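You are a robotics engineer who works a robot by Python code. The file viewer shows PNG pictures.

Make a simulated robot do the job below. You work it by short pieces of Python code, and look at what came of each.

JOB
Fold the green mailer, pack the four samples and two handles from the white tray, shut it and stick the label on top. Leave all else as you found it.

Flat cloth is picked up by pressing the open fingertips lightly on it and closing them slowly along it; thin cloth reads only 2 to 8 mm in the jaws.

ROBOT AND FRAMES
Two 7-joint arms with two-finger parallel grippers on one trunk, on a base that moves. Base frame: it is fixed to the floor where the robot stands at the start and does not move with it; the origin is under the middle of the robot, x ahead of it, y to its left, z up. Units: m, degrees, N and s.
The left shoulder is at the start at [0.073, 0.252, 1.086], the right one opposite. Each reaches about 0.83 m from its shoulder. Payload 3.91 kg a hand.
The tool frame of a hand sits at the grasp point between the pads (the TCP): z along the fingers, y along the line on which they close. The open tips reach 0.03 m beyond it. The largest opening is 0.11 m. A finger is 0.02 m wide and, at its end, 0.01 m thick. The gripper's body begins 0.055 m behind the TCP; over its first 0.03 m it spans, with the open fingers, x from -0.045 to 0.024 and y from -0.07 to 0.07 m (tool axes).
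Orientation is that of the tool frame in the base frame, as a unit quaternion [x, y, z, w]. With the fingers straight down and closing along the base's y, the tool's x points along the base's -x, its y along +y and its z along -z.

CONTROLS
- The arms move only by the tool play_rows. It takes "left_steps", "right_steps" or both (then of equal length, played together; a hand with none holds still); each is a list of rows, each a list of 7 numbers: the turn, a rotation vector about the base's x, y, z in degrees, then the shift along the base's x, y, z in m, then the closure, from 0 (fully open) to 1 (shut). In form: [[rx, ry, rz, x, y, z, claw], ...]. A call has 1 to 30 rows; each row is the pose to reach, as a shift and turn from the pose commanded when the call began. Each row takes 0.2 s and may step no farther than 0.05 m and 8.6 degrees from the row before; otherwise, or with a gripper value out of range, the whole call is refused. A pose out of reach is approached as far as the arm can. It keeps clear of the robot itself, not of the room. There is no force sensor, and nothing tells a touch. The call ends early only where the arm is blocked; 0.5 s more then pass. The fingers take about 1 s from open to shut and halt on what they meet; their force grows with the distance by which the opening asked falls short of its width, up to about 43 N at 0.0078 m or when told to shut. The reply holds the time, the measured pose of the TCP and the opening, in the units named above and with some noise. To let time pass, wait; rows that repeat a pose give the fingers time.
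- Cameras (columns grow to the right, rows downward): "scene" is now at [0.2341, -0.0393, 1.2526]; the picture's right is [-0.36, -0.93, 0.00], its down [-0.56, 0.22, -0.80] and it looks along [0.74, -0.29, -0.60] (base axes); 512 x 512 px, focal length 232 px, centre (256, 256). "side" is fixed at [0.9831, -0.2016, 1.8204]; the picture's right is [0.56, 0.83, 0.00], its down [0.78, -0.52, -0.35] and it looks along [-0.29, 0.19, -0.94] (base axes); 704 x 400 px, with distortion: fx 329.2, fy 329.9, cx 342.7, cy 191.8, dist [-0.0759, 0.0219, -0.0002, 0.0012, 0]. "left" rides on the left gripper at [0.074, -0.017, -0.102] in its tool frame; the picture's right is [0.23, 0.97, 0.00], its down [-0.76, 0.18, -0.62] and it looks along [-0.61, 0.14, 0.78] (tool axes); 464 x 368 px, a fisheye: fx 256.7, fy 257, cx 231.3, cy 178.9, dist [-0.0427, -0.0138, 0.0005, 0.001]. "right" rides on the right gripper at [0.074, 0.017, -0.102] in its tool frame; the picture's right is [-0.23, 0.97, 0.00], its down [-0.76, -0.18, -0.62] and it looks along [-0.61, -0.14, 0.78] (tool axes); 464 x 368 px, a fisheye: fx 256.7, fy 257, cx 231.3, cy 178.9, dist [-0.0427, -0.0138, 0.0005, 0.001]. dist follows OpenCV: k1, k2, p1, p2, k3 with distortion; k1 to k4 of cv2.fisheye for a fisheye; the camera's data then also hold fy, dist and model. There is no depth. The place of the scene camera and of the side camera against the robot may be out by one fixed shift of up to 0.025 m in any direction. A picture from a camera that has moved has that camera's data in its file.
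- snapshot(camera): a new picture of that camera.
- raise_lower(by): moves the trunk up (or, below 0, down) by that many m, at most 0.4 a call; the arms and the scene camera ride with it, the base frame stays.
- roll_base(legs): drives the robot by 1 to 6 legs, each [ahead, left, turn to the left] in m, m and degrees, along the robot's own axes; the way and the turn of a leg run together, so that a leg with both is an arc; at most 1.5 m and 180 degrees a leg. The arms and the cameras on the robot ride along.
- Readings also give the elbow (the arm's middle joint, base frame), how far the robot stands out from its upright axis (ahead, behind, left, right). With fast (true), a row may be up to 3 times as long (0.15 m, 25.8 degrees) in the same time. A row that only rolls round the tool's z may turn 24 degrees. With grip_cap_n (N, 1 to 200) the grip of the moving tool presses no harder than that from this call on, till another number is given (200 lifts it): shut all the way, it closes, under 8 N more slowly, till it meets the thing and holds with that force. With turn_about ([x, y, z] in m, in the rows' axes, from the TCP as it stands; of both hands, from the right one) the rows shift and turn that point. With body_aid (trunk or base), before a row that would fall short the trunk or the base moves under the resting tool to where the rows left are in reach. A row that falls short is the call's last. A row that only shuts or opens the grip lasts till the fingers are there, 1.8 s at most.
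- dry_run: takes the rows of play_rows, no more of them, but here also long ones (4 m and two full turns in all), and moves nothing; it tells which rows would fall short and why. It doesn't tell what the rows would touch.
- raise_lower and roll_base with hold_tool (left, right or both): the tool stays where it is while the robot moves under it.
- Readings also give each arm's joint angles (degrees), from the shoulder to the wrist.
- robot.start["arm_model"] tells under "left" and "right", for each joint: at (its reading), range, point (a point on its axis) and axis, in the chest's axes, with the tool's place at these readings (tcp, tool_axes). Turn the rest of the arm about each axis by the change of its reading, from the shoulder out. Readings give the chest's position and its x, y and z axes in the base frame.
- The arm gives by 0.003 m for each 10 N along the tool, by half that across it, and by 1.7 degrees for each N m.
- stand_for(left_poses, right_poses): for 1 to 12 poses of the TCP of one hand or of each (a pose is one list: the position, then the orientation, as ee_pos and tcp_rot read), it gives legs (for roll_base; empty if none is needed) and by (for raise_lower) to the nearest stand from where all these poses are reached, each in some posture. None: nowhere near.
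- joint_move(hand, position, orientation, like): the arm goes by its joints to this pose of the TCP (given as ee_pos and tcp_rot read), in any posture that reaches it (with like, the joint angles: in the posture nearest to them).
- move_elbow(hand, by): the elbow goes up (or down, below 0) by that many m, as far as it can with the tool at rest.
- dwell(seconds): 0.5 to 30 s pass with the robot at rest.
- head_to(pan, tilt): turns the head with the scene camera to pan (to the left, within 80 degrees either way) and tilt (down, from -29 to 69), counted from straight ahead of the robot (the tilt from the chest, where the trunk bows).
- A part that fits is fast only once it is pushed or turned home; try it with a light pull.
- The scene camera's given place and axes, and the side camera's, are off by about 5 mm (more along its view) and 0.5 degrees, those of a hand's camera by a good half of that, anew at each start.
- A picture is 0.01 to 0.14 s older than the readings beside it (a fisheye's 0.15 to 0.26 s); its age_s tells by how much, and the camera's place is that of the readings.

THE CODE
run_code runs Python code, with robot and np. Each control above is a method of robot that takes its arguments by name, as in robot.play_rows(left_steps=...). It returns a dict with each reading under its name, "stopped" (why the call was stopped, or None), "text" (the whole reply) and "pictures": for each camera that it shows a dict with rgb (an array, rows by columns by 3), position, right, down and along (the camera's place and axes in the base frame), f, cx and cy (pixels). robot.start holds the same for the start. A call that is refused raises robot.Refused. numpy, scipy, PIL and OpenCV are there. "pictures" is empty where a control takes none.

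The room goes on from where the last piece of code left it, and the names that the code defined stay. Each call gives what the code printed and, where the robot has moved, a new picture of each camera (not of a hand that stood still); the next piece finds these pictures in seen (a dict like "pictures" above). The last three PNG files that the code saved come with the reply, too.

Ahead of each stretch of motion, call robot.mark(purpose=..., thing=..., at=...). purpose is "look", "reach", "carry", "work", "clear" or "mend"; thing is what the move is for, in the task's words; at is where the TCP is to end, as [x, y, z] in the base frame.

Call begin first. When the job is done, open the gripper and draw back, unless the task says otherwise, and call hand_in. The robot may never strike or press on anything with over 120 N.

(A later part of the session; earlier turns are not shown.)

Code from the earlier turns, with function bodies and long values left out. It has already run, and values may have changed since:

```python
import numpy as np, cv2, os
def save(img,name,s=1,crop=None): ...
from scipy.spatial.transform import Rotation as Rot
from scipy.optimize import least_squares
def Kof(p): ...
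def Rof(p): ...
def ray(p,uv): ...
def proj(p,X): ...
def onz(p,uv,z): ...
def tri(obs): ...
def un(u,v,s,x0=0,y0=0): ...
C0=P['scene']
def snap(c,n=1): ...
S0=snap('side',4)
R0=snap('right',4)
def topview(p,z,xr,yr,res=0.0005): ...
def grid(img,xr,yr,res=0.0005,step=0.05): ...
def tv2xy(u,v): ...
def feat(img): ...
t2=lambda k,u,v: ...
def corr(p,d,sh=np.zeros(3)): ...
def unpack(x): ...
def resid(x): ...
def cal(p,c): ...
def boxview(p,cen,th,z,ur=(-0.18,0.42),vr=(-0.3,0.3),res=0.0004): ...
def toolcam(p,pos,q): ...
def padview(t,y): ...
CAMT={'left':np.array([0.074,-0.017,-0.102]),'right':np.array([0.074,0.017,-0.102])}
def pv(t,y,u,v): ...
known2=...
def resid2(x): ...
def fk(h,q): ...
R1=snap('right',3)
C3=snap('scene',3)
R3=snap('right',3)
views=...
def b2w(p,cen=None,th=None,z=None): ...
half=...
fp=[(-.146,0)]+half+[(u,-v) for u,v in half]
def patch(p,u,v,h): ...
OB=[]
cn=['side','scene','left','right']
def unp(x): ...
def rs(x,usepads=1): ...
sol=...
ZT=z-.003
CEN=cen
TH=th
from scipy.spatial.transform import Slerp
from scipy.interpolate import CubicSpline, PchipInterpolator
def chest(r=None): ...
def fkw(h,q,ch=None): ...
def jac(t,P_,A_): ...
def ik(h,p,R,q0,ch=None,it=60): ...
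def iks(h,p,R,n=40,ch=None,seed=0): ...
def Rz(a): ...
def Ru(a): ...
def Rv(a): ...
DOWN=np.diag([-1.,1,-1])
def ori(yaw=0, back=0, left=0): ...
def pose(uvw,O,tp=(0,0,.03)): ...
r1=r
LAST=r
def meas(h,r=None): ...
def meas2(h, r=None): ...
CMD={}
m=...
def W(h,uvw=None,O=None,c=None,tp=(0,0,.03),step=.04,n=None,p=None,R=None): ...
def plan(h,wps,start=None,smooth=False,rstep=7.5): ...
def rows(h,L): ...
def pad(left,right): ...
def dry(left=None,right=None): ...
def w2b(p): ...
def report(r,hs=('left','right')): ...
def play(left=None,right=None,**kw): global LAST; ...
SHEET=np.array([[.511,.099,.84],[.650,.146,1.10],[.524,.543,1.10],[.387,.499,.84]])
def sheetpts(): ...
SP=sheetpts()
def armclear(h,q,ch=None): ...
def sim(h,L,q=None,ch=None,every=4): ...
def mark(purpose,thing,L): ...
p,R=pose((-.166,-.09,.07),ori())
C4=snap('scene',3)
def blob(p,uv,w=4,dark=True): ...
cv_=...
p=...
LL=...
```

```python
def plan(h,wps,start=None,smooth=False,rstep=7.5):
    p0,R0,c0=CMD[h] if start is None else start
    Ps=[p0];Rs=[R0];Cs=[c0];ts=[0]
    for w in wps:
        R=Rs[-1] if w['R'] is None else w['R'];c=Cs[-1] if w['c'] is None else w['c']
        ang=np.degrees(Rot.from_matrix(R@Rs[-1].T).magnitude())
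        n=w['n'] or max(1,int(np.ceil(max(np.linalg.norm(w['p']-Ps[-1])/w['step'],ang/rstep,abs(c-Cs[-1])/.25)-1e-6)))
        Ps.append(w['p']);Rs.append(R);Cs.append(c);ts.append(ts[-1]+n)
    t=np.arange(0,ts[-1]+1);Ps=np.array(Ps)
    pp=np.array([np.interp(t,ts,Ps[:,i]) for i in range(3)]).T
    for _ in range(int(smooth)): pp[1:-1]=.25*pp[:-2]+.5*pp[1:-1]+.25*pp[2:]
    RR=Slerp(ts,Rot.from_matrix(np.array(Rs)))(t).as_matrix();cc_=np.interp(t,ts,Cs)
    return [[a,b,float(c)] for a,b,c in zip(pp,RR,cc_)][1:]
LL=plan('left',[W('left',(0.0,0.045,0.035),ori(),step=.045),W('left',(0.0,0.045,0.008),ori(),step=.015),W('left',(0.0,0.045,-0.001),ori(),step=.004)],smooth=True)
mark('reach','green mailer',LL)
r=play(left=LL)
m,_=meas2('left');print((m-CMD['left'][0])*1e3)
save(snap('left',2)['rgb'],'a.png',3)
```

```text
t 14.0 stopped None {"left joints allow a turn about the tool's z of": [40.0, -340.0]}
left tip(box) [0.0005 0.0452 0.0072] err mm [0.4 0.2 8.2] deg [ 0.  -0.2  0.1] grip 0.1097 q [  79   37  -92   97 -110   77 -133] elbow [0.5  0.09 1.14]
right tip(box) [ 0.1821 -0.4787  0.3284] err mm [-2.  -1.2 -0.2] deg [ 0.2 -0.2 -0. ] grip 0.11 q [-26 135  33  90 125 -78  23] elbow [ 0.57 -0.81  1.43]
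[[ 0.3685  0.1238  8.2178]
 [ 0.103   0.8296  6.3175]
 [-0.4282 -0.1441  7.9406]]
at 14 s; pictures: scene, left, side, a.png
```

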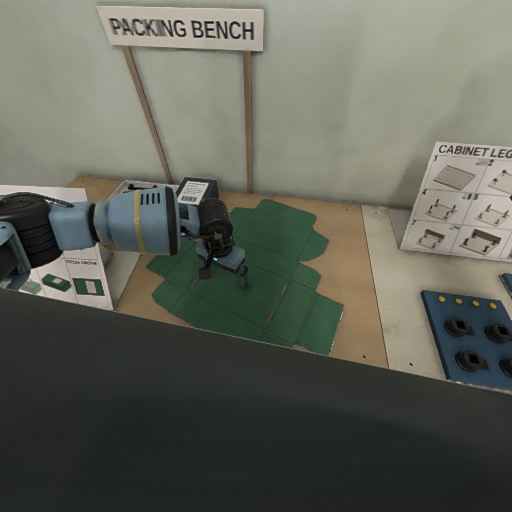

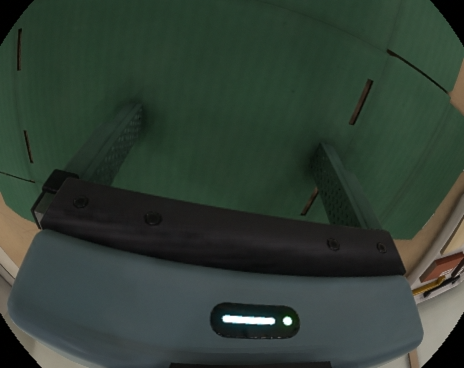

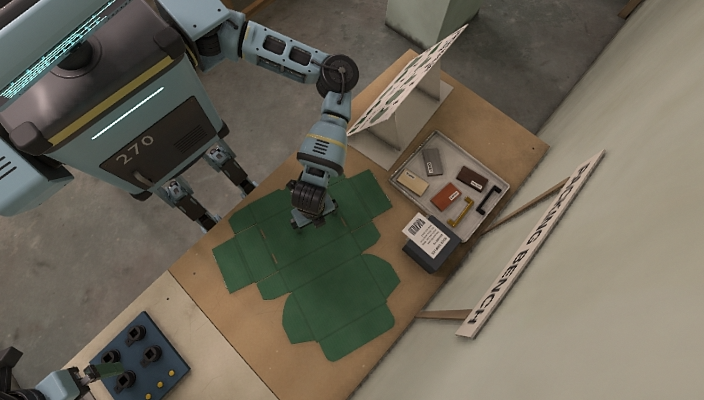

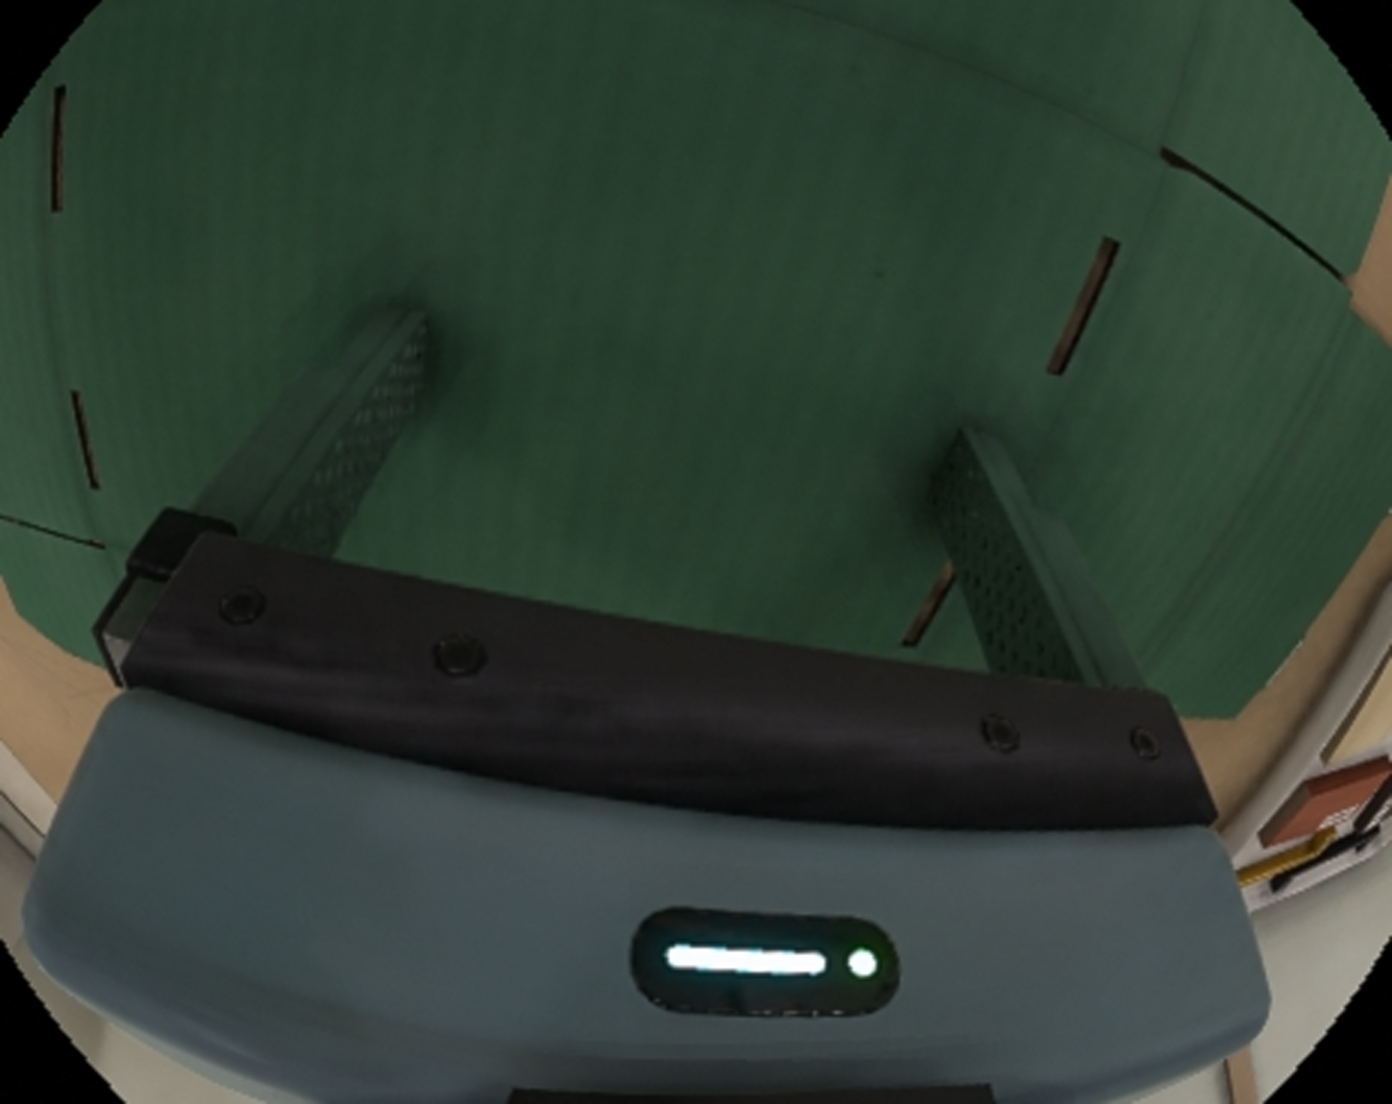

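```python
L5=snap('left',3); views['L5']=(L5,'left'); vk=list(views)
def ends(p,uv,w):
    return un(*uv,3)
iLF,iLB,iRF,iRB=13,14,27,28
for i,a,b in((iLF,(1111,240),(1054,374)),(iRF,(60,87),(57,212)),(iRB,(74,391),(96,489))):
    q=cal(L5,'left');X=(onz(q,un(*a,3),.842)+onz(q,un(*b,3),.842))[0]/2;print(i,w2b(onz(q,un(*a,3),.8434)[0]),w2b(onz(q,un(*b,3),.8434)[0]));OB.append((i,'L5',proj(q,X)[0]))
byv={k:(np.array([o[0] for o in OB if o[1]==k]),np.array([o[2] for o in OB if o[1]==k])) for k in vk}
xs=sol.x; x0=np.r_[xs[:31+6*(len(vk)-1)],np.zeros(6),xs[31+6*(len(vk)-1):]]
for up,zp in ((1,1e-9),(0,1e-9),(1,1.)):
    f=lambda x: np.r_[rs(x,up),zp*(x[30]-.8430)/.0007]
    s2=least_squares(f,x0,x_scale=.003,max_nfev=15);mount,sh,nz,cs,z,PT=unp(s2.x)
    n=len(half);Lp=PT[1:1+n];Rp=PT[1+n:];d=(Lp-Rp).sum(0);th=np.arctan2(-d[0],d[1]);cen=PT[[3,4,13,14,3+n,4+n,13+n,14+n]].mean(0)
    print(s2.cost,'z',z,cen,np.degrees(th),np.linalg.norm(Lp-Rp,axis=1)[[2,3,12,13]]/2,mount['left'],mount['right'])
    print([(k,(proj(corr(views[k][0],mount[views[k][1]]),X)[0]-uv).round(1)) for k,uv,X in known2])
save(boxview(cs['L5'],cen,th,z,ur=(-.12,.1),vr=(-.15,.22),res=.00025),'a.png')
```

```text
13 [-0.059   0.1157  0.0064] [-0.0272  0.1161  0.0064]
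27 [-0.0591 -0.1118  0.0064] [-0.0273 -0.1118  0.0064]
28 [ 0.0223 -0.1126  0.0064] [ 0.054  -0.1122  0.0064]
69.41775161043935 z 0.8406832101799893 [ 0.6971 -0.172 ] -5.767893842008643 [0.2726 0.2724 0.1156 0.1154] [-0.0002  0.0039  0.0002  0.0013  0.0018 -0.0041] [-0.0014 -0.002   0.0005  0.0038  0.0015  0.0013]
[('L0', array([ 0.5, -0.2])), ('L0', array([ 0.7, -0.4])), ('L0', array([-0.3,  0.3])), ('L0', array([ 0.1, -0.3])), ('R0', array([ 0. , -0.4])), ('R0', array([-0.1, -0.9])), ('R0', array([-1.2,  0. ])), ('R0', array([-1.1,  1.6]))]
64.7061323992417 z 0.8441131567283896 [ 0.6957 -0.1708] -5.754883477709791 [0.2721 0.272  0.1153 0.1152] [ 0.0004  0.005  -0.0029  0.0011  0.0025 -0.0041] [ 0.0007 -0.0016 -0.0031  0.0031  0.0008  0.0008]
[('L0', array([ 1.1, -1. ])), ('L0', array([ 1.3, -0.6])), ('L0', array([-2.7, -1.1])), ('L0', array([-2.6, -1.4])), ('R0', array([-1.1, -1.1])), ('R0', array([-1., -1.])), ('R0', array([-6., -0.])), ('R0', array([-6.2,  2.1]))]
71.00367744107454 z 0.8423303792760682 [ 0.6963 -0.172 ] -5.761263761790744 [0.2722 0.2721 0.1154 0.1152] [-0.0002  0.0042 -0.001   0.0013  0.0016 -0.0042] [-0.0014 -0.0019 -0.0003  0.0036  0.0021  0.0014]
[('L0', array([ 1.1, -0.3])), ('L0', array([ 1.4, -0.3])), ('L0', array([-0.8,  0. ])), ('L0', array([-0.5, -0.5])), ('R0', array([ 0.3, -0.6])), ('R0', array([ 0.3, -0.9])), ('R0', array([-1.6, -0. ])), ('R0', array([-1.6,  1.7]))]
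at 14 s; pictures: a.png
```

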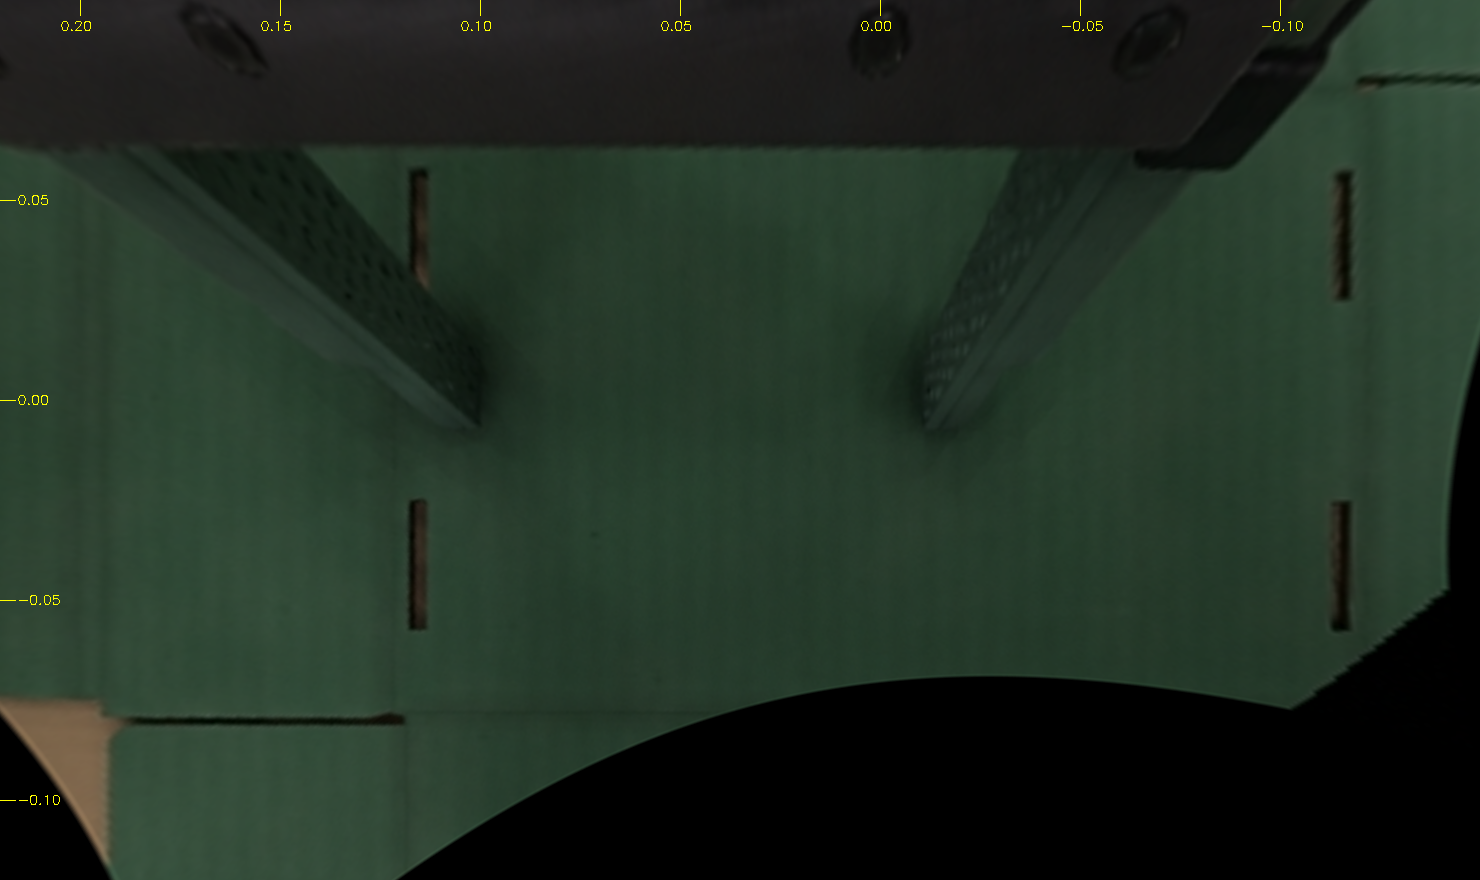

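```python
CAL={c:(mount[c].copy(),sh[c].copy()) for c in cn};ZB=z;ZT=0.840;CEN=cen.copy();TH=th
hp=w2b(CMD['left'][0]+[0,0,-.03]);print(hp);HO=Rz(-np.degrees(TH))@CMD['left'][1]
c0,t0=CEN.copy(),TH;c1,t1=np.array([0.720,-0.291]),np.radians(12.5)
LL=[]
for a in [0]+list((1-np.cos(np.linspace(0,np.pi,11)[1:]))/2):
    CEN=c0+a*(c1-c0);TH=t0+a*(t1-t0);p,R=pose((hp[0],hp[1],-0.0005),HO);LL.append([p,R,0.])
sim('left',LL,every=5);dry(left=LL)
mark('carry','green mailer',LL)
r=play(left=LL)
def show(z=None,**kw):
    global Sx,Cx
    Sx=cal(snap('side',2),'side');Cx=cal(snap('scene',2),'scene')
    z=ZB if z is None else z
    save(np.hstack([boxview(Sx,CEN,TH,z,res=.0007),boxview(Cx,CEN,TH,z,res=.0007)]),'a.png')
show()
Lx=cal(snap('left',2),'left');save(boxview(Lx,CEN,TH,ZB,ur=(-.12,.1),vr=(-.15,.22),res=.00025),'b.png')
```

```text
[ 0.0015  0.0448 -0.004 ]
  left 4 [  78.   31.  -92.   95. -111.   78. -123.] err 0.0000 elbow [0.52 0.07 1.13] sheet 0.08
  left 9 [  77.   20.  -91.   90. -113.   81. -106.] err 0.0001 elbow [0.55 0.01 1.12] sheet 0.10
  left 10 [  77.   20.  -91.   90. -113.   81. -105.] err 0.0000 elbow [0.55 0.01 1.12] sheet 0.10
left max err 0.0002 min sheet clearance 0.078
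dry 11 rows: every row is in reach
t: 16.1
left_ee_pos: [0.7108, -0.1959, 0.8729]
left_tcp_rot: [-0.039, 0.999, 0.001, 0.0]
left_grip_width: 0.1102
left_joint angles: [77.9, 27.5, -91.2, 94.2, -111.2, 80.1, -116.6]
left_elbow: [0.5298, 0.0485, 1.1279]
right_ee_pos: [0.8323, -0.667, 1.1958]
right_tcp_rot: [-0.086, 0.996, 0.001, 0.003]
right_grip_width: 0.11
right_joint angles: [-26.1, 135.1, 32.9, 90.3, 125.2, -78.3, 23.3]
right_elbow: [0.5607, -0.8121, 1.4327]
left joints allow a turn about the tool's z of: [60.0, -320.0]
trunk travel left (down, up): [-0.5, 0.014]
robot x, y, heading: [0.3029, -0.3779, 9.9]
stands out: [0.522, 0.28, 0.443, 0.555]
chest position: [0.2963, -0.3768, 1.252]
chest axes: [[0.968, 0.1685, -0.1861], [-0.1715, 0.9852, -0.0001], [0.1833, 0.032, 0.9825]]
head pan, tilt: [11.9, 52.0]
stopped in row 8 (left hand): the arm was blocked; the commanded pose is now the measured one
t 16.1 stopped stopped in row 8 (left hand): the arm was blocked; the commanded pose is now the measured one {"left joints allow a turn about the tool's z of": [60.0, -320.0], 'stopped in row 8 (left hand)': 'the arm was blocked; the commanded pose is now the measured one'}
left tip(box) [0.0116 0.0949 0.0029] err mm [10.1 50.   3.4] deg [ 0.1 -0.  -8. ] grip 0.1102 q [  78   28  -91   94 -111   80 -117] elbow [0.53 0.05 1.13]
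right tip(box) [ 0.0284 -0.3914  0.3258] err mm [-0.5 -0.9  0.2] deg [ 0.1 -0.4 -0. ] grip 0.11 q [-26 135  33  90 125 -78  23] elbow [ 0.56 -0.81  1.43]
Traceback (most recent call last):
  File "code23", line 10, in <module>
    r=play(left=LL)
  File "code18", line 52, in play
    if r['stopped']: print(r['text']);report(r);raise RuntimeError('stopped: %s'%r['stopped'])
                                                ^^^^^^^^^^^^^^^^^^^^^^^^^^^^^^^^^^^^^^^^^^^^^^
RuntimeError: stopped: stopped in row 8 (left hand): the arm was blocked; the commanded pose is now the measured one
at 16 s; pictures: scene, left, side
```

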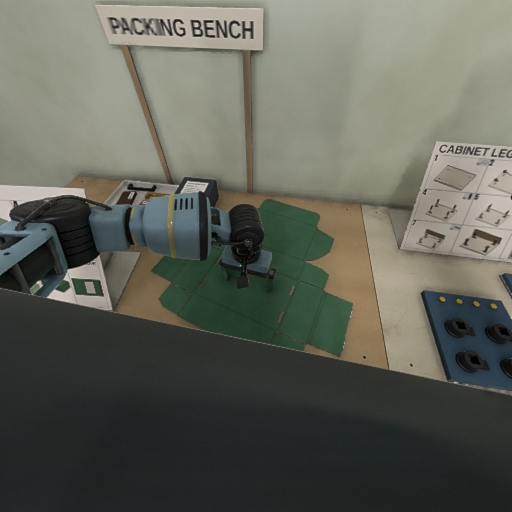

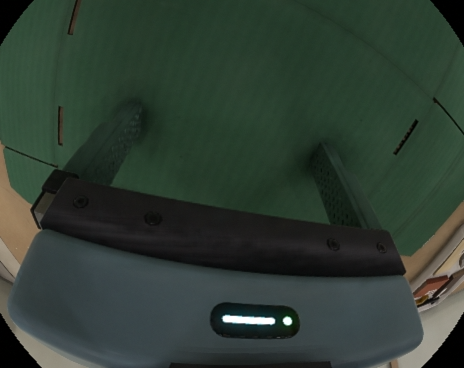

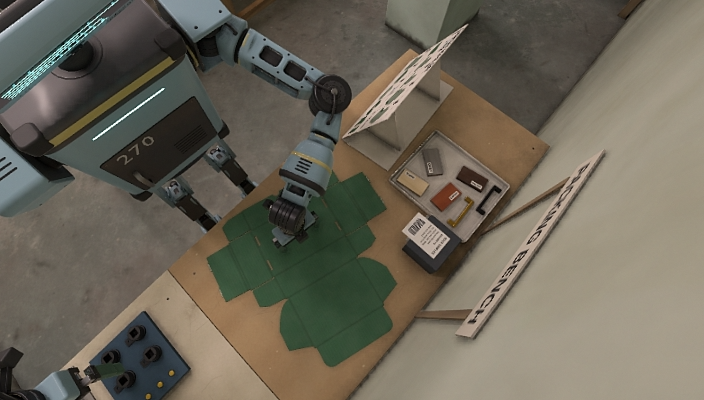

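```python
def show(z=None,**kw):
    global Sx,Cx
    Sx=cal(snap('side',2),'side');Cx=cal(snap('scene',2),'scene')
    z=ZB if z is None else z
    save(np.hstack([boxview(Sx,CEN,TH,z,res=.0007),boxview(Cx,CEN,TH,z,res=.0007)]),'a.png')
CEN0,TH0=c0.copy(),t0
# templates of the flat blank from the first side picture
CEN,TH=CEN0,TH0
TPL={}
def patch(p,u,v,h):
    g=np.arange(-h,h+1)*0.0005;U,V=np.meshgrid(u+g,v+g,indexing='ij')
    uv=proj(p,b2w(np.c_[U.ravel(),V.ravel(),np.full(U.size,ZB-ZT)])).reshape(U.shape+(2,)).astype(np.float32)
    H,W_=p['rgb'].shape[:2]; ok=uv.min()>2 and uv[...,0].max()<W_-2 and uv[...,1].max()<H-2
    return feat(cv2.remap(p['rgb'],uv[...,0],uv[...,1],cv2.INTER_CUBIC)),ok
for i,(u,v) in enumerate(fp): TPL[i]=patch(cal(S0,'side'),u,v,45 if abs(v)==.116 else 26)[0]
def refit(ps,ids=None,m=24,thr=.95,apply=True):
    global CEN,TH
    A=[];B=[]
    for q in ps:
        for i in (ids if ids is not None else range(len(fp))):
            u,v=fp[i];T=TPL[i];h=T.shape[0]//2;W_,ok=patch(q,u,v,h+m)
            if not ok: continue
            c=cv2.matchTemplate(W_,T,cv2.TM_CCOEFF_NORMED);_,mx,_,loc=cv2.minMaxLoc(c)
            Wm=W_[loc[1]:loc[1]+2*h+1,loc[0]:loc[0]+2*h+1]
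            if mx>thr and 0<min(loc) and max(loc)<2*m and .5<Wm.std()/T.std()<1.7: A.append((u,v));B.append((u+(loc[1]-m)*.0005,v+(loc[0]-m)*.0005))
    A=np.array(A);B=np.array(B)
    f=lambda x:(A@Rz(np.degrees(x[2]))[:2,:2].T+x[:2]-B).ravel()
    s=least_squares(f,np.zeros(3),loss='cauchy',f_scale=.001);print('refit n',len(A),'shift mm',(s.x[:2]*1e3).round(1),'deg %.2f'%np.degrees(s.x[2]),'med res %.4f'%np.median(np.abs(s.fun)))
    if apply: CEN=b2w([s.x[0],s.x[1],0])[:2];TH=TH+s.x[2];print('CEN',CEN,np.degrees(TH))
Sx=cal(snap('side',2),'side');Cx=cal(snap('scene',2),'scene')
CEN=CEN0+[0,-.028]
refit([Sx,Cx],m=40);refit([Sx]);refit([Cx],apply=False)
show()
m,Rm=meas2('left');print(m,w2b(m.mean(0)))
Lx=cal(snap('left',2),'left');save(boxview(Lx,CEN,TH,ZB,ur=(-.12,.1),vr=(-.15,.22),res=.00025),'b.png')
```

```text
refit n 43 shift mm [4.4 5.7] deg 1.89 med res 0.0004
CEN [ 0.7013 -0.1947] -3.8679395582711353
refit n 26 shift mm [-0.1  0.1] deg 0.09 med res 0.0002
CEN [ 0.7012 -0.1946] -3.7778860157690772
refit n 17 shift mm [ 0.2 -0.8] deg -0.11 med res 0.0003
[[ 0.7108 -0.1959  0.8729]
 [ 0.7111 -0.1939  0.8741]
 [ 0.7099 -0.1942  0.874 ]] [0.0094 0.0005 0.0337]
at 16 s; pictures: a.png, b.png
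```

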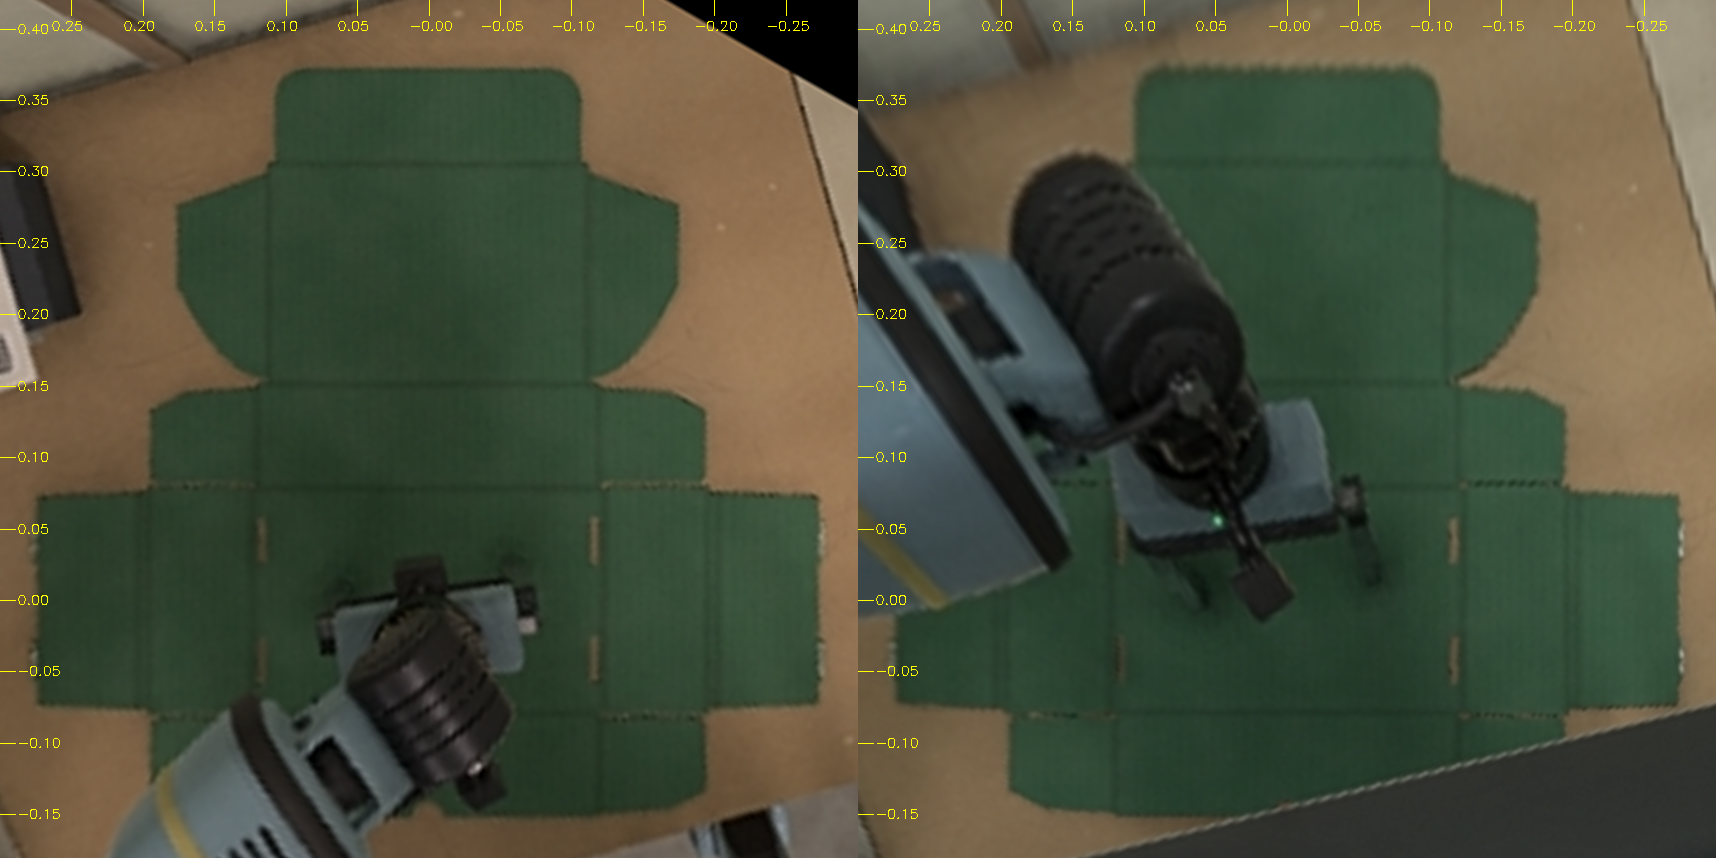

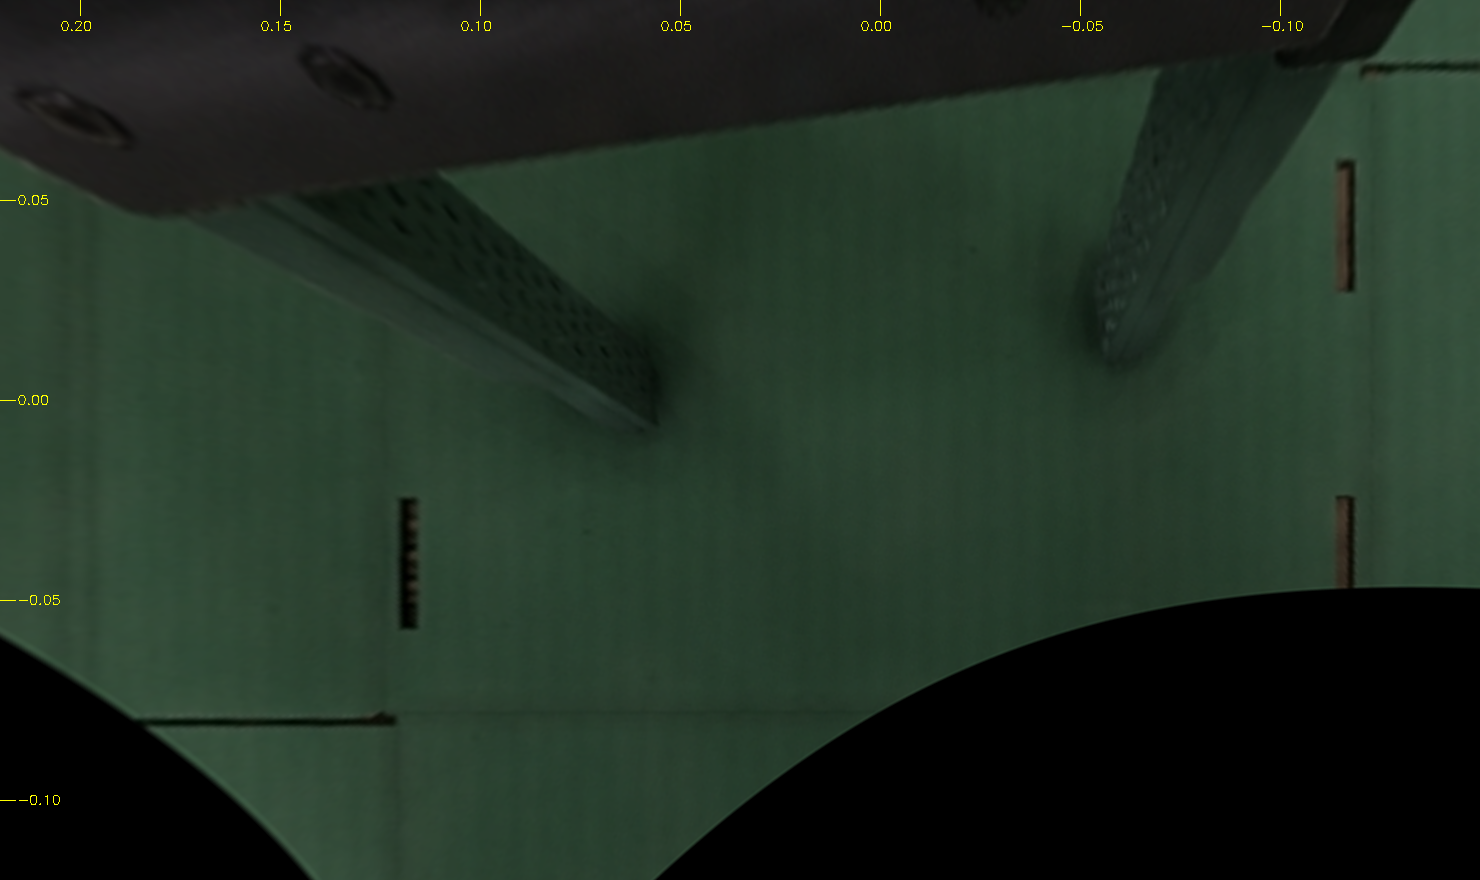

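```python
def resync(h,c=None):
    m,R=meas2(h);Rf=fkw(h,LAST[h+'_joint angles'])[1]
    Rm=Rot.from_matrix([R,Rf]).mean().as_matrix()
    CMD[h]=[m.mean(0),Rm,CMD[h][2] if c is None else c]
resync('left')
LL=plan('left',[W('left',(0.010,0.012,0.012),ori(6),step=.02),W('left',(0.010,0.042,0.012),ori(),step=.02),W('left',(0.010,0.045,0.005),ori(),step=.01),W('left',(0.010,0.045,-0.0025),ori(),step=.004)])
mark('mend','green mailer',LL)
r=play(left=LL)
p,R=pose((-.175,-.07,.09),ori())
sols=iks('right',p,R,40)
for q in sols[::2]: print('  ',q.round(0),fkw('right',q)[2][3].round(2))
print(robot.dry_run(right_steps=rows('right',[[p,R,1.]]))['text'])
```

```text
t 17.5 stopped None {"left joints allow a turn about the tool's z of": [40.0, -340.0]}
left tip(box) [0.0084 0.0455 0.0039] err mm [-1.8  0.5  6.4] deg [-0.1 -0.5  0.2] grip 0.1102 q [  78   33  -92   94 -110   78 -129] elbow [0.52 0.08 1.14]
right tip(box) [ 0.1606 -0.4628  0.3261] err mm [-1.7 -1.1  0.5] deg [ 0.2 -0.3 -0. ] grip 0.11 q [-26 135  33  90 125 -78  23] elbow [ 0.56 -0.81  1.43]
   [  60.   -3.  -77.  110.   54. -115.  115.] [ 0.6  -0.53  1.04]
   [  61.   -3.  -78.  110.   54. -114.  115.] [ 0.6  -0.53  1.04]
   [  63.   -3.  -79.  110.   56. -112.  116.] [ 0.61 -0.53  1.05]
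   [  65.   -3.  -81.  110.   58. -110.  118.] [ 0.62 -0.53  1.06]
   [ 76.  -2. -89. 110.  67. -99. 124.] [ 0.65 -0.53  1.11]
   [  93.   -3. -102.  110.   79.  -82.  129.] [ 0.67 -0.52  1.2 ]
   [  61.   -3.  -78.  110. -126.  114.  -65.] [ 0.6  -0.53  1.04]
   [  73.   -2.  -87.  110. -115.  103.  -58.] [ 0.64 -0.53  1.1 ]
   [  77.   -2.  -90.  110. -112.   98.  -56.] [ 0.65 -0.53  1.12]
   [  96.   -4. -104.  110.  -99.   79.  -51.] [ 0.67 -0.51  1.22]
   [ 134.  -23. -129.  110.  -65.   35.  -58.] [ 0.59 -0.43  1.4 ]
right hand would fall short: row 1 (row 1: joint 1, 2 at its end (1 is at the shoulder); short by 0.237 m and 6.0 degrees; another posture of the arm reaches the last pose; with body_aid the robot looks for a place from which the rows are in reach)
at 18 s; pictures: scene, left, side
```

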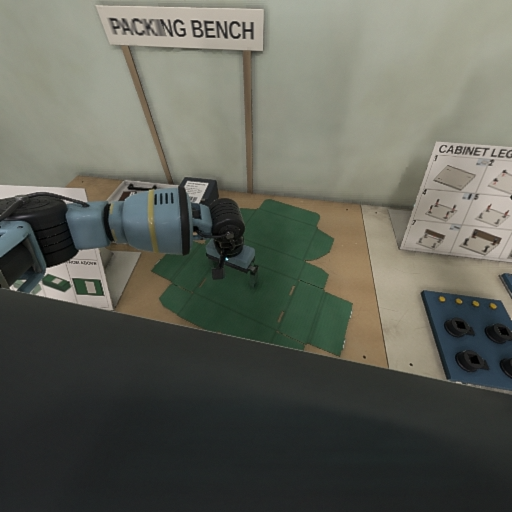

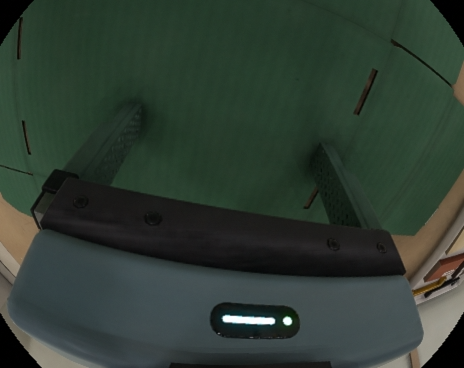

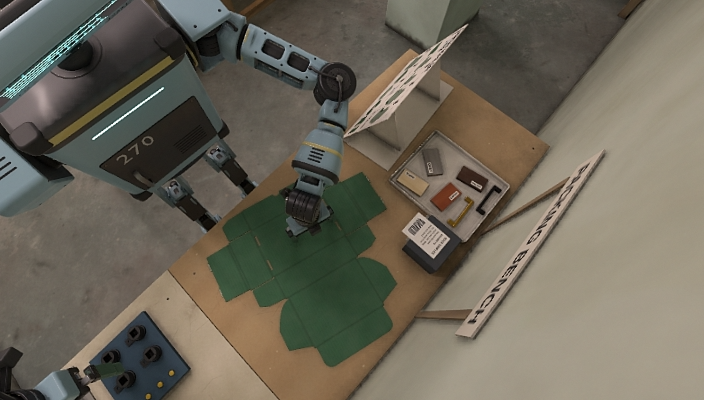

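```python
q0=np.array(LAST['right_joint angles'])
p,R=pose((-.175,-.12,.13),ori())
qg,e=ik('right',p,R,[88,5,-98,110,75,-88,122]);print(qg,e,p)
for a in np.linspace(0,1,11):
    t,Rr,P_,_=fkw('right',q0+a*(qg-q0));print(round(a,1),t.round(2),Rr[:,2].round(2),P_[3].round(2),P_[5].round(2))
Cq=cal(C4,'scene');C3c=cal(C3,'scene')
print(tri([(Cq,(436,142)),(C3c,(356,115))]),tri([(Cq,(399,249)),(C3c,(353,211))]))
```

```text
[ 90.4009   5.0716 -93.6633 122.3095  79.0442 -91.5677 131.0664] 0.00016282409513653865 [ 0.5187 -0.3028  1.    ]
0.0 [ 0.83 -0.67  1.2 ] [ 0.  0. -1.] [ 0.56 -0.81  1.43] [ 0.83 -0.67  1.39]
0.1 [ 0.8  -0.77  1.18] [ 0.    0.04 -1.  ] [ 0.51 -0.88  1.4 ] [ 0.8  -0.78  1.37]
0.2 [ 0.76 -0.82  1.13] [-0.03  0.14 -0.99] [ 0.47 -0.92  1.35] [ 0.76 -0.85  1.31]
0.3 [ 0.73 -0.82  1.06] [-0.09  0.27 -0.96] [ 0.45 -0.94  1.28] [ 0.74 -0.87  1.24]
0.4 [ 0.71 -0.76  1.  ] [-0.16  0.39 -0.91] [ 0.45 -0.94  1.2 ] [ 0.74 -0.84  1.17]
0.5 [ 0.7  -0.67  0.96] [-0.25  0.47 -0.85] [ 0.48 -0.91  1.14] [ 0.75 -0.76  1.12]
0.6 [ 0.68 -0.56  0.95] [-0.34  0.47 -0.81] [ 0.53 -0.86  1.09] [ 0.75 -0.65  1.1 ]
0.7 [ 0.66 -0.46  0.96] [-0.4   0.4  -0.83] [ 0.58 -0.8   1.08] [ 0.73 -0.53  1.12]
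0.8 [ 0.61 -0.37  0.99] [-0.37  0.27 -0.89] [ 0.64 -0.72  1.09] [ 0.68 -0.43  1.15]
0.9 [ 0.56 -0.32  1.  ] [-0.24  0.12 -0.96] [ 0.67 -0.64  1.13] [ 0.61 -0.35  1.18]
1.0 [ 0.52 -0.3   1.  ] [-0.  0. -1.] [ 0.68 -0.57  1.19] [ 0.52 -0.3   1.19]
(array([ 1.1453, -0.5534,  1.1011]), [0.0002, 0.0002]) (array([ 0.989 , -0.5792,  0.8525]), [0.0019, 0.0019])
at 18 s; pictures: none, as the robot has not moved
```

```python
p,R=pose((-.15,-.15,.15),ori())
qg,e=ik('right',p,R,[88,12,-92,115,75,-88,122]);print(qg,e,p)
robot.mark(purpose='reach',thing='front wall of the green mailer',at=[float(v) for v in p])
r=robot.joint_move(hand='right',position=[float(v) for v in p],orientation=[float(v) for v in Rot.from_matrix(R).as_quat()],like=[float(v) for v in qg]);LAST=r
CMD['right']=[p,R,0.];report(r)
m,_=meas2('right');print((m-p)*1e3)
Rx=cal(snap('right',2),'right');save(boxview(Rx,CEN,TH,ZB,ur=(-.2,.1),vr=(-.3,.1),res=.0003),'b.png')
```

```text
[ 90.9948  12.2027 -89.8511 126.2895  81.3675 -94.0009 127.4266] 0.00012715080291310953 [ 0.5417 -0.3344  1.02  ]
t 22.8 stopped None {}
left tip(box) [0.0086 0.0454 0.0039] err mm [-1.7  0.4  6.4] deg [-0.1 -0.5  0.2] grip 0.1102 q [  79   33  -92   95 -110   78 -129] elbow [0.51 0.08 1.13]
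right tip(box) [-0.1506 -0.1505  0.1495] err mm [-0.6 -0.6 -0.5] deg [ 0.1  0.  -0. ] grip 0.11 q [ 90  12 -89 126  81 -96 127] elbow [ 0.69 -0.6   1.19]
[[-0.6536 -0.519  -0.5   ]
 [ 0.57    1.0385  0.9613]
 [ 0.5883  0.2971 -1.5147]]
at 23 s; pictures: scene, right, side, b.png
```

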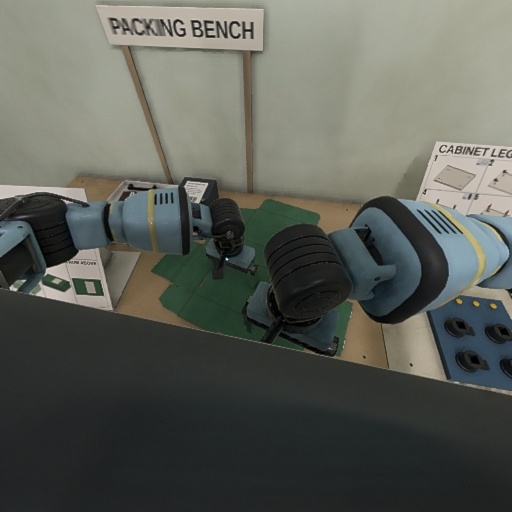

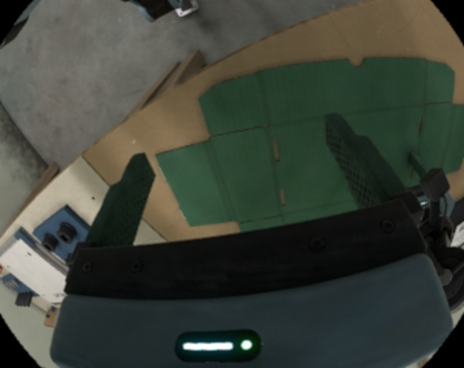

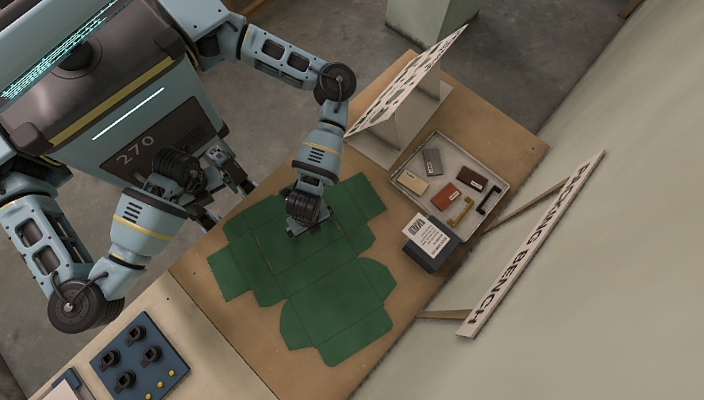

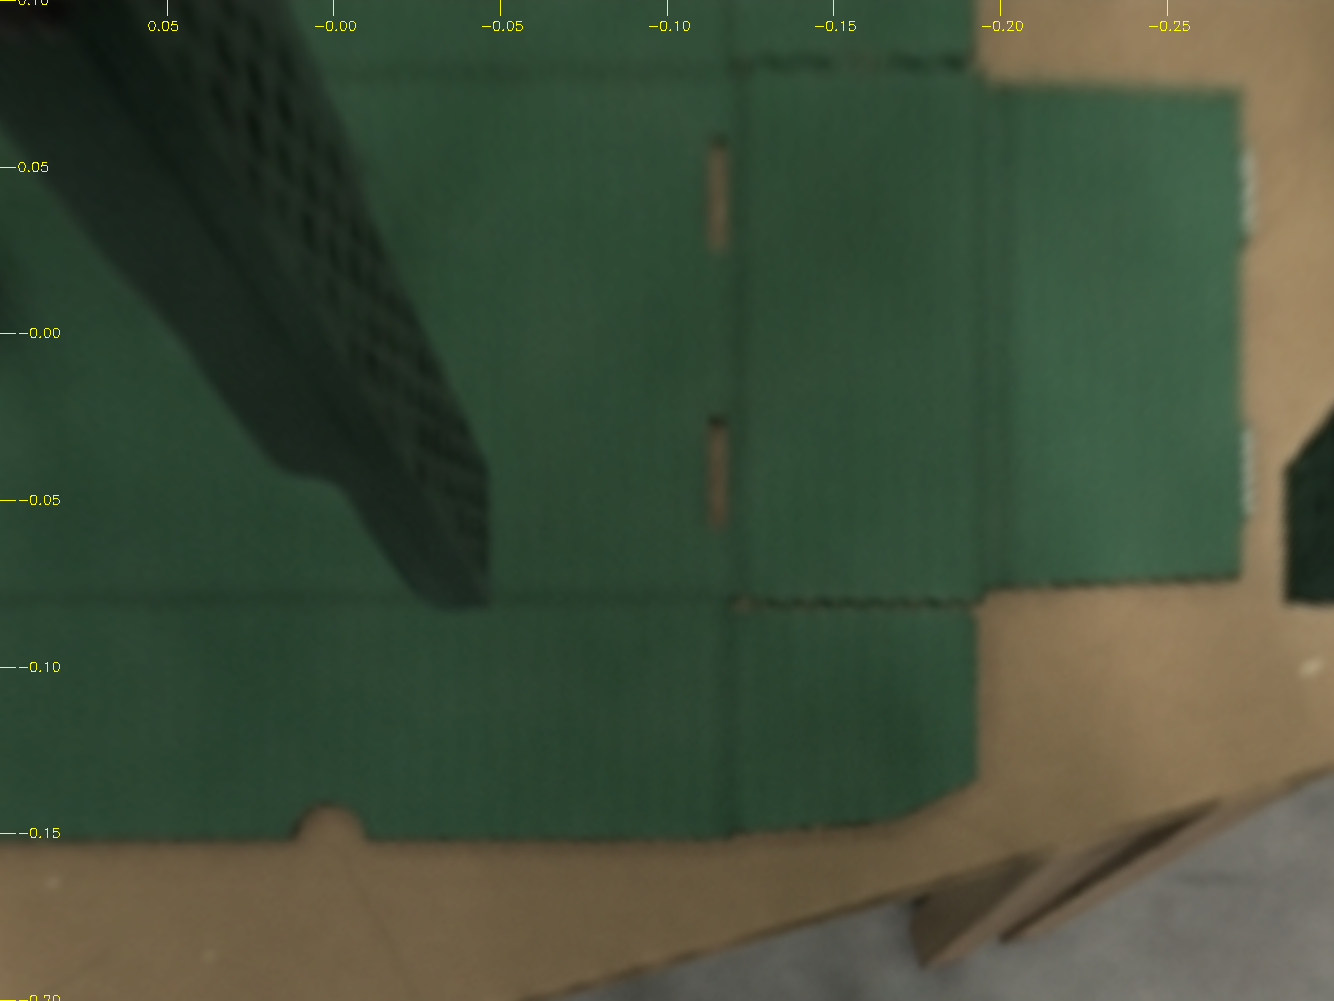

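```python
LEAD=(-.01,0,.03)
O1=ori(back=-1.5)
def arcF(th,Rr,v): t=np.radians(th);return (-.0785-Rr*np.cos(t),v,.001+Rr*np.sin(t))
A1=plan('right',[W('right',(-.158,-.06,.03),O1,c=1,tp=LEAD,step=.035),W('right',(-.157,-.055,.006),O1,tp=LEAD,step=.012),W('right',(-.156,-.055,-.001),O1,tp=LEAD,step=.004)])
A2=plan('right',[W('right',(-.148,-.055,-.001),O1,tp=LEAD,step=.003)]+[W('right',arcF(t,.0695-.0015*t/45,-.055),O1,tp=LEAD,n=1) for t in(2,5,9,14,20,26,32,38,45)],start=A1[-1])
A3=plan('right',[W('right',arcF(t,.062,-.055-.04*min(1,(t-45)/45)),ori(back=25*(t-45)/80),tp=LEAD,n=1) for t in range(55,126,10)],start=A2[-1])
sim('right',A1+A2+A3,every=5);dry(right=A1+A2+A3)
```

```text
right 4 [  79.   -2. -100.  103.   68.  -86.  121.] err 0.0000 elbow [ 0.65 -0.53  1.12] sheet 0.30
  right 9 [  77.   -3. -102.   99.   66.  -83.  119.] err 0.0000 elbow [ 0.65 -0.52  1.1 ] sheet 0.29
  right 14 [  78.   -2. -101.   99.   67.  -84.  119.] err 0.0000 elbow [ 0.65 -0.53  1.11] sheet 0.29
  right 19 [ 80.  -2. -98. 101.  70. -86. 118.] err 0.0001 elbow [ 0.66 -0.53  1.13] sheet 0.29
  right 24 [  86.    2. -100.  108.   64.  -90.  122.] err 0.0000 elbow [ 0.67 -0.55  1.15] sheet 0.33
  right 29 [  88.    2. -108.  109.   51.  -92.  126.] err 0.0000 elbow [ 0.68 -0.55  1.16] sheet 0.34
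right max err 0.0001 min sheet clearance 0.287
dry 30 rows: every row is in reach
at 23 s; pictures: scene, side
```

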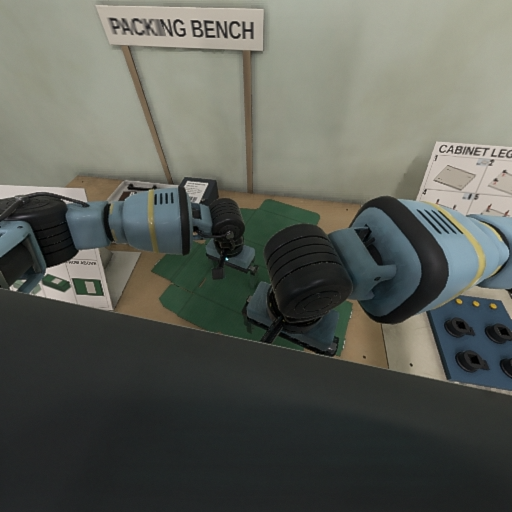

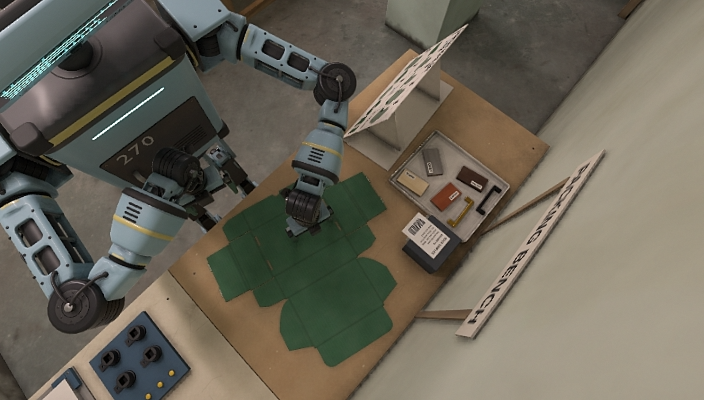

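```python
mark('reach','front wall of the green mailer',A1+A2[:3])
r=play(right=A1+A2[:3])
def errs(h):
    m,R=meas2(h);e=(m-CMD[h][0])@Rz(np.degrees(TH))*1e3;print(h,'err mm (box axes)',e.round(1).tolist(),e.mean(0).round(1))
errs('right');errs('left')
Rx=cal(snap('right',2),'right');save(np.clip(Rx['rgb']*1.5,0,255).astype(np.uint8),'a.png',4,(80,40,400,260))
Sx=cal(snap('side',2),'side');refit([Sx],apply=False)
```

```text
t 25.6 stopped None {"right joints allow a turn about the tool's z of": [80.0, -290.0]}
left tip(box) [0.0086 0.0454 0.0039] err mm [-1.7  0.4  6.4] deg [ 0.  -0.5  0.2] grip 0.1102 q [  78   33  -92   94 -110   78 -130] elbow [0.52 0.07 1.13]
right tip(box) [-0.1641 -0.0547  0.0004] err mm [-6.2  0.3  1.1] deg [ 0.1 -0.   0.2] grip 0.0 q [  77   -3 -102   98   66  -83  119] elbow [ 0.65 -0.53  1.11]
right err mm (box axes) [[-6.2, 0.3, 1.1], [-4.2, 0.8, 1.0], [-4.2, -0.8, 0.4]] [-4.9  0.1  0.9]
left err mm (box axes) [[-1.7, 0.4, 6.4], [-0.9, 0.7, 4.4], [-0.5, -0.7, 4.1]] [-1.   0.2  5. ]
refit n 24 shift mm [ 0.1 -0. ] deg 0.02 med res 0.0003
at 26 s; pictures: scene, right, side, a.png
```

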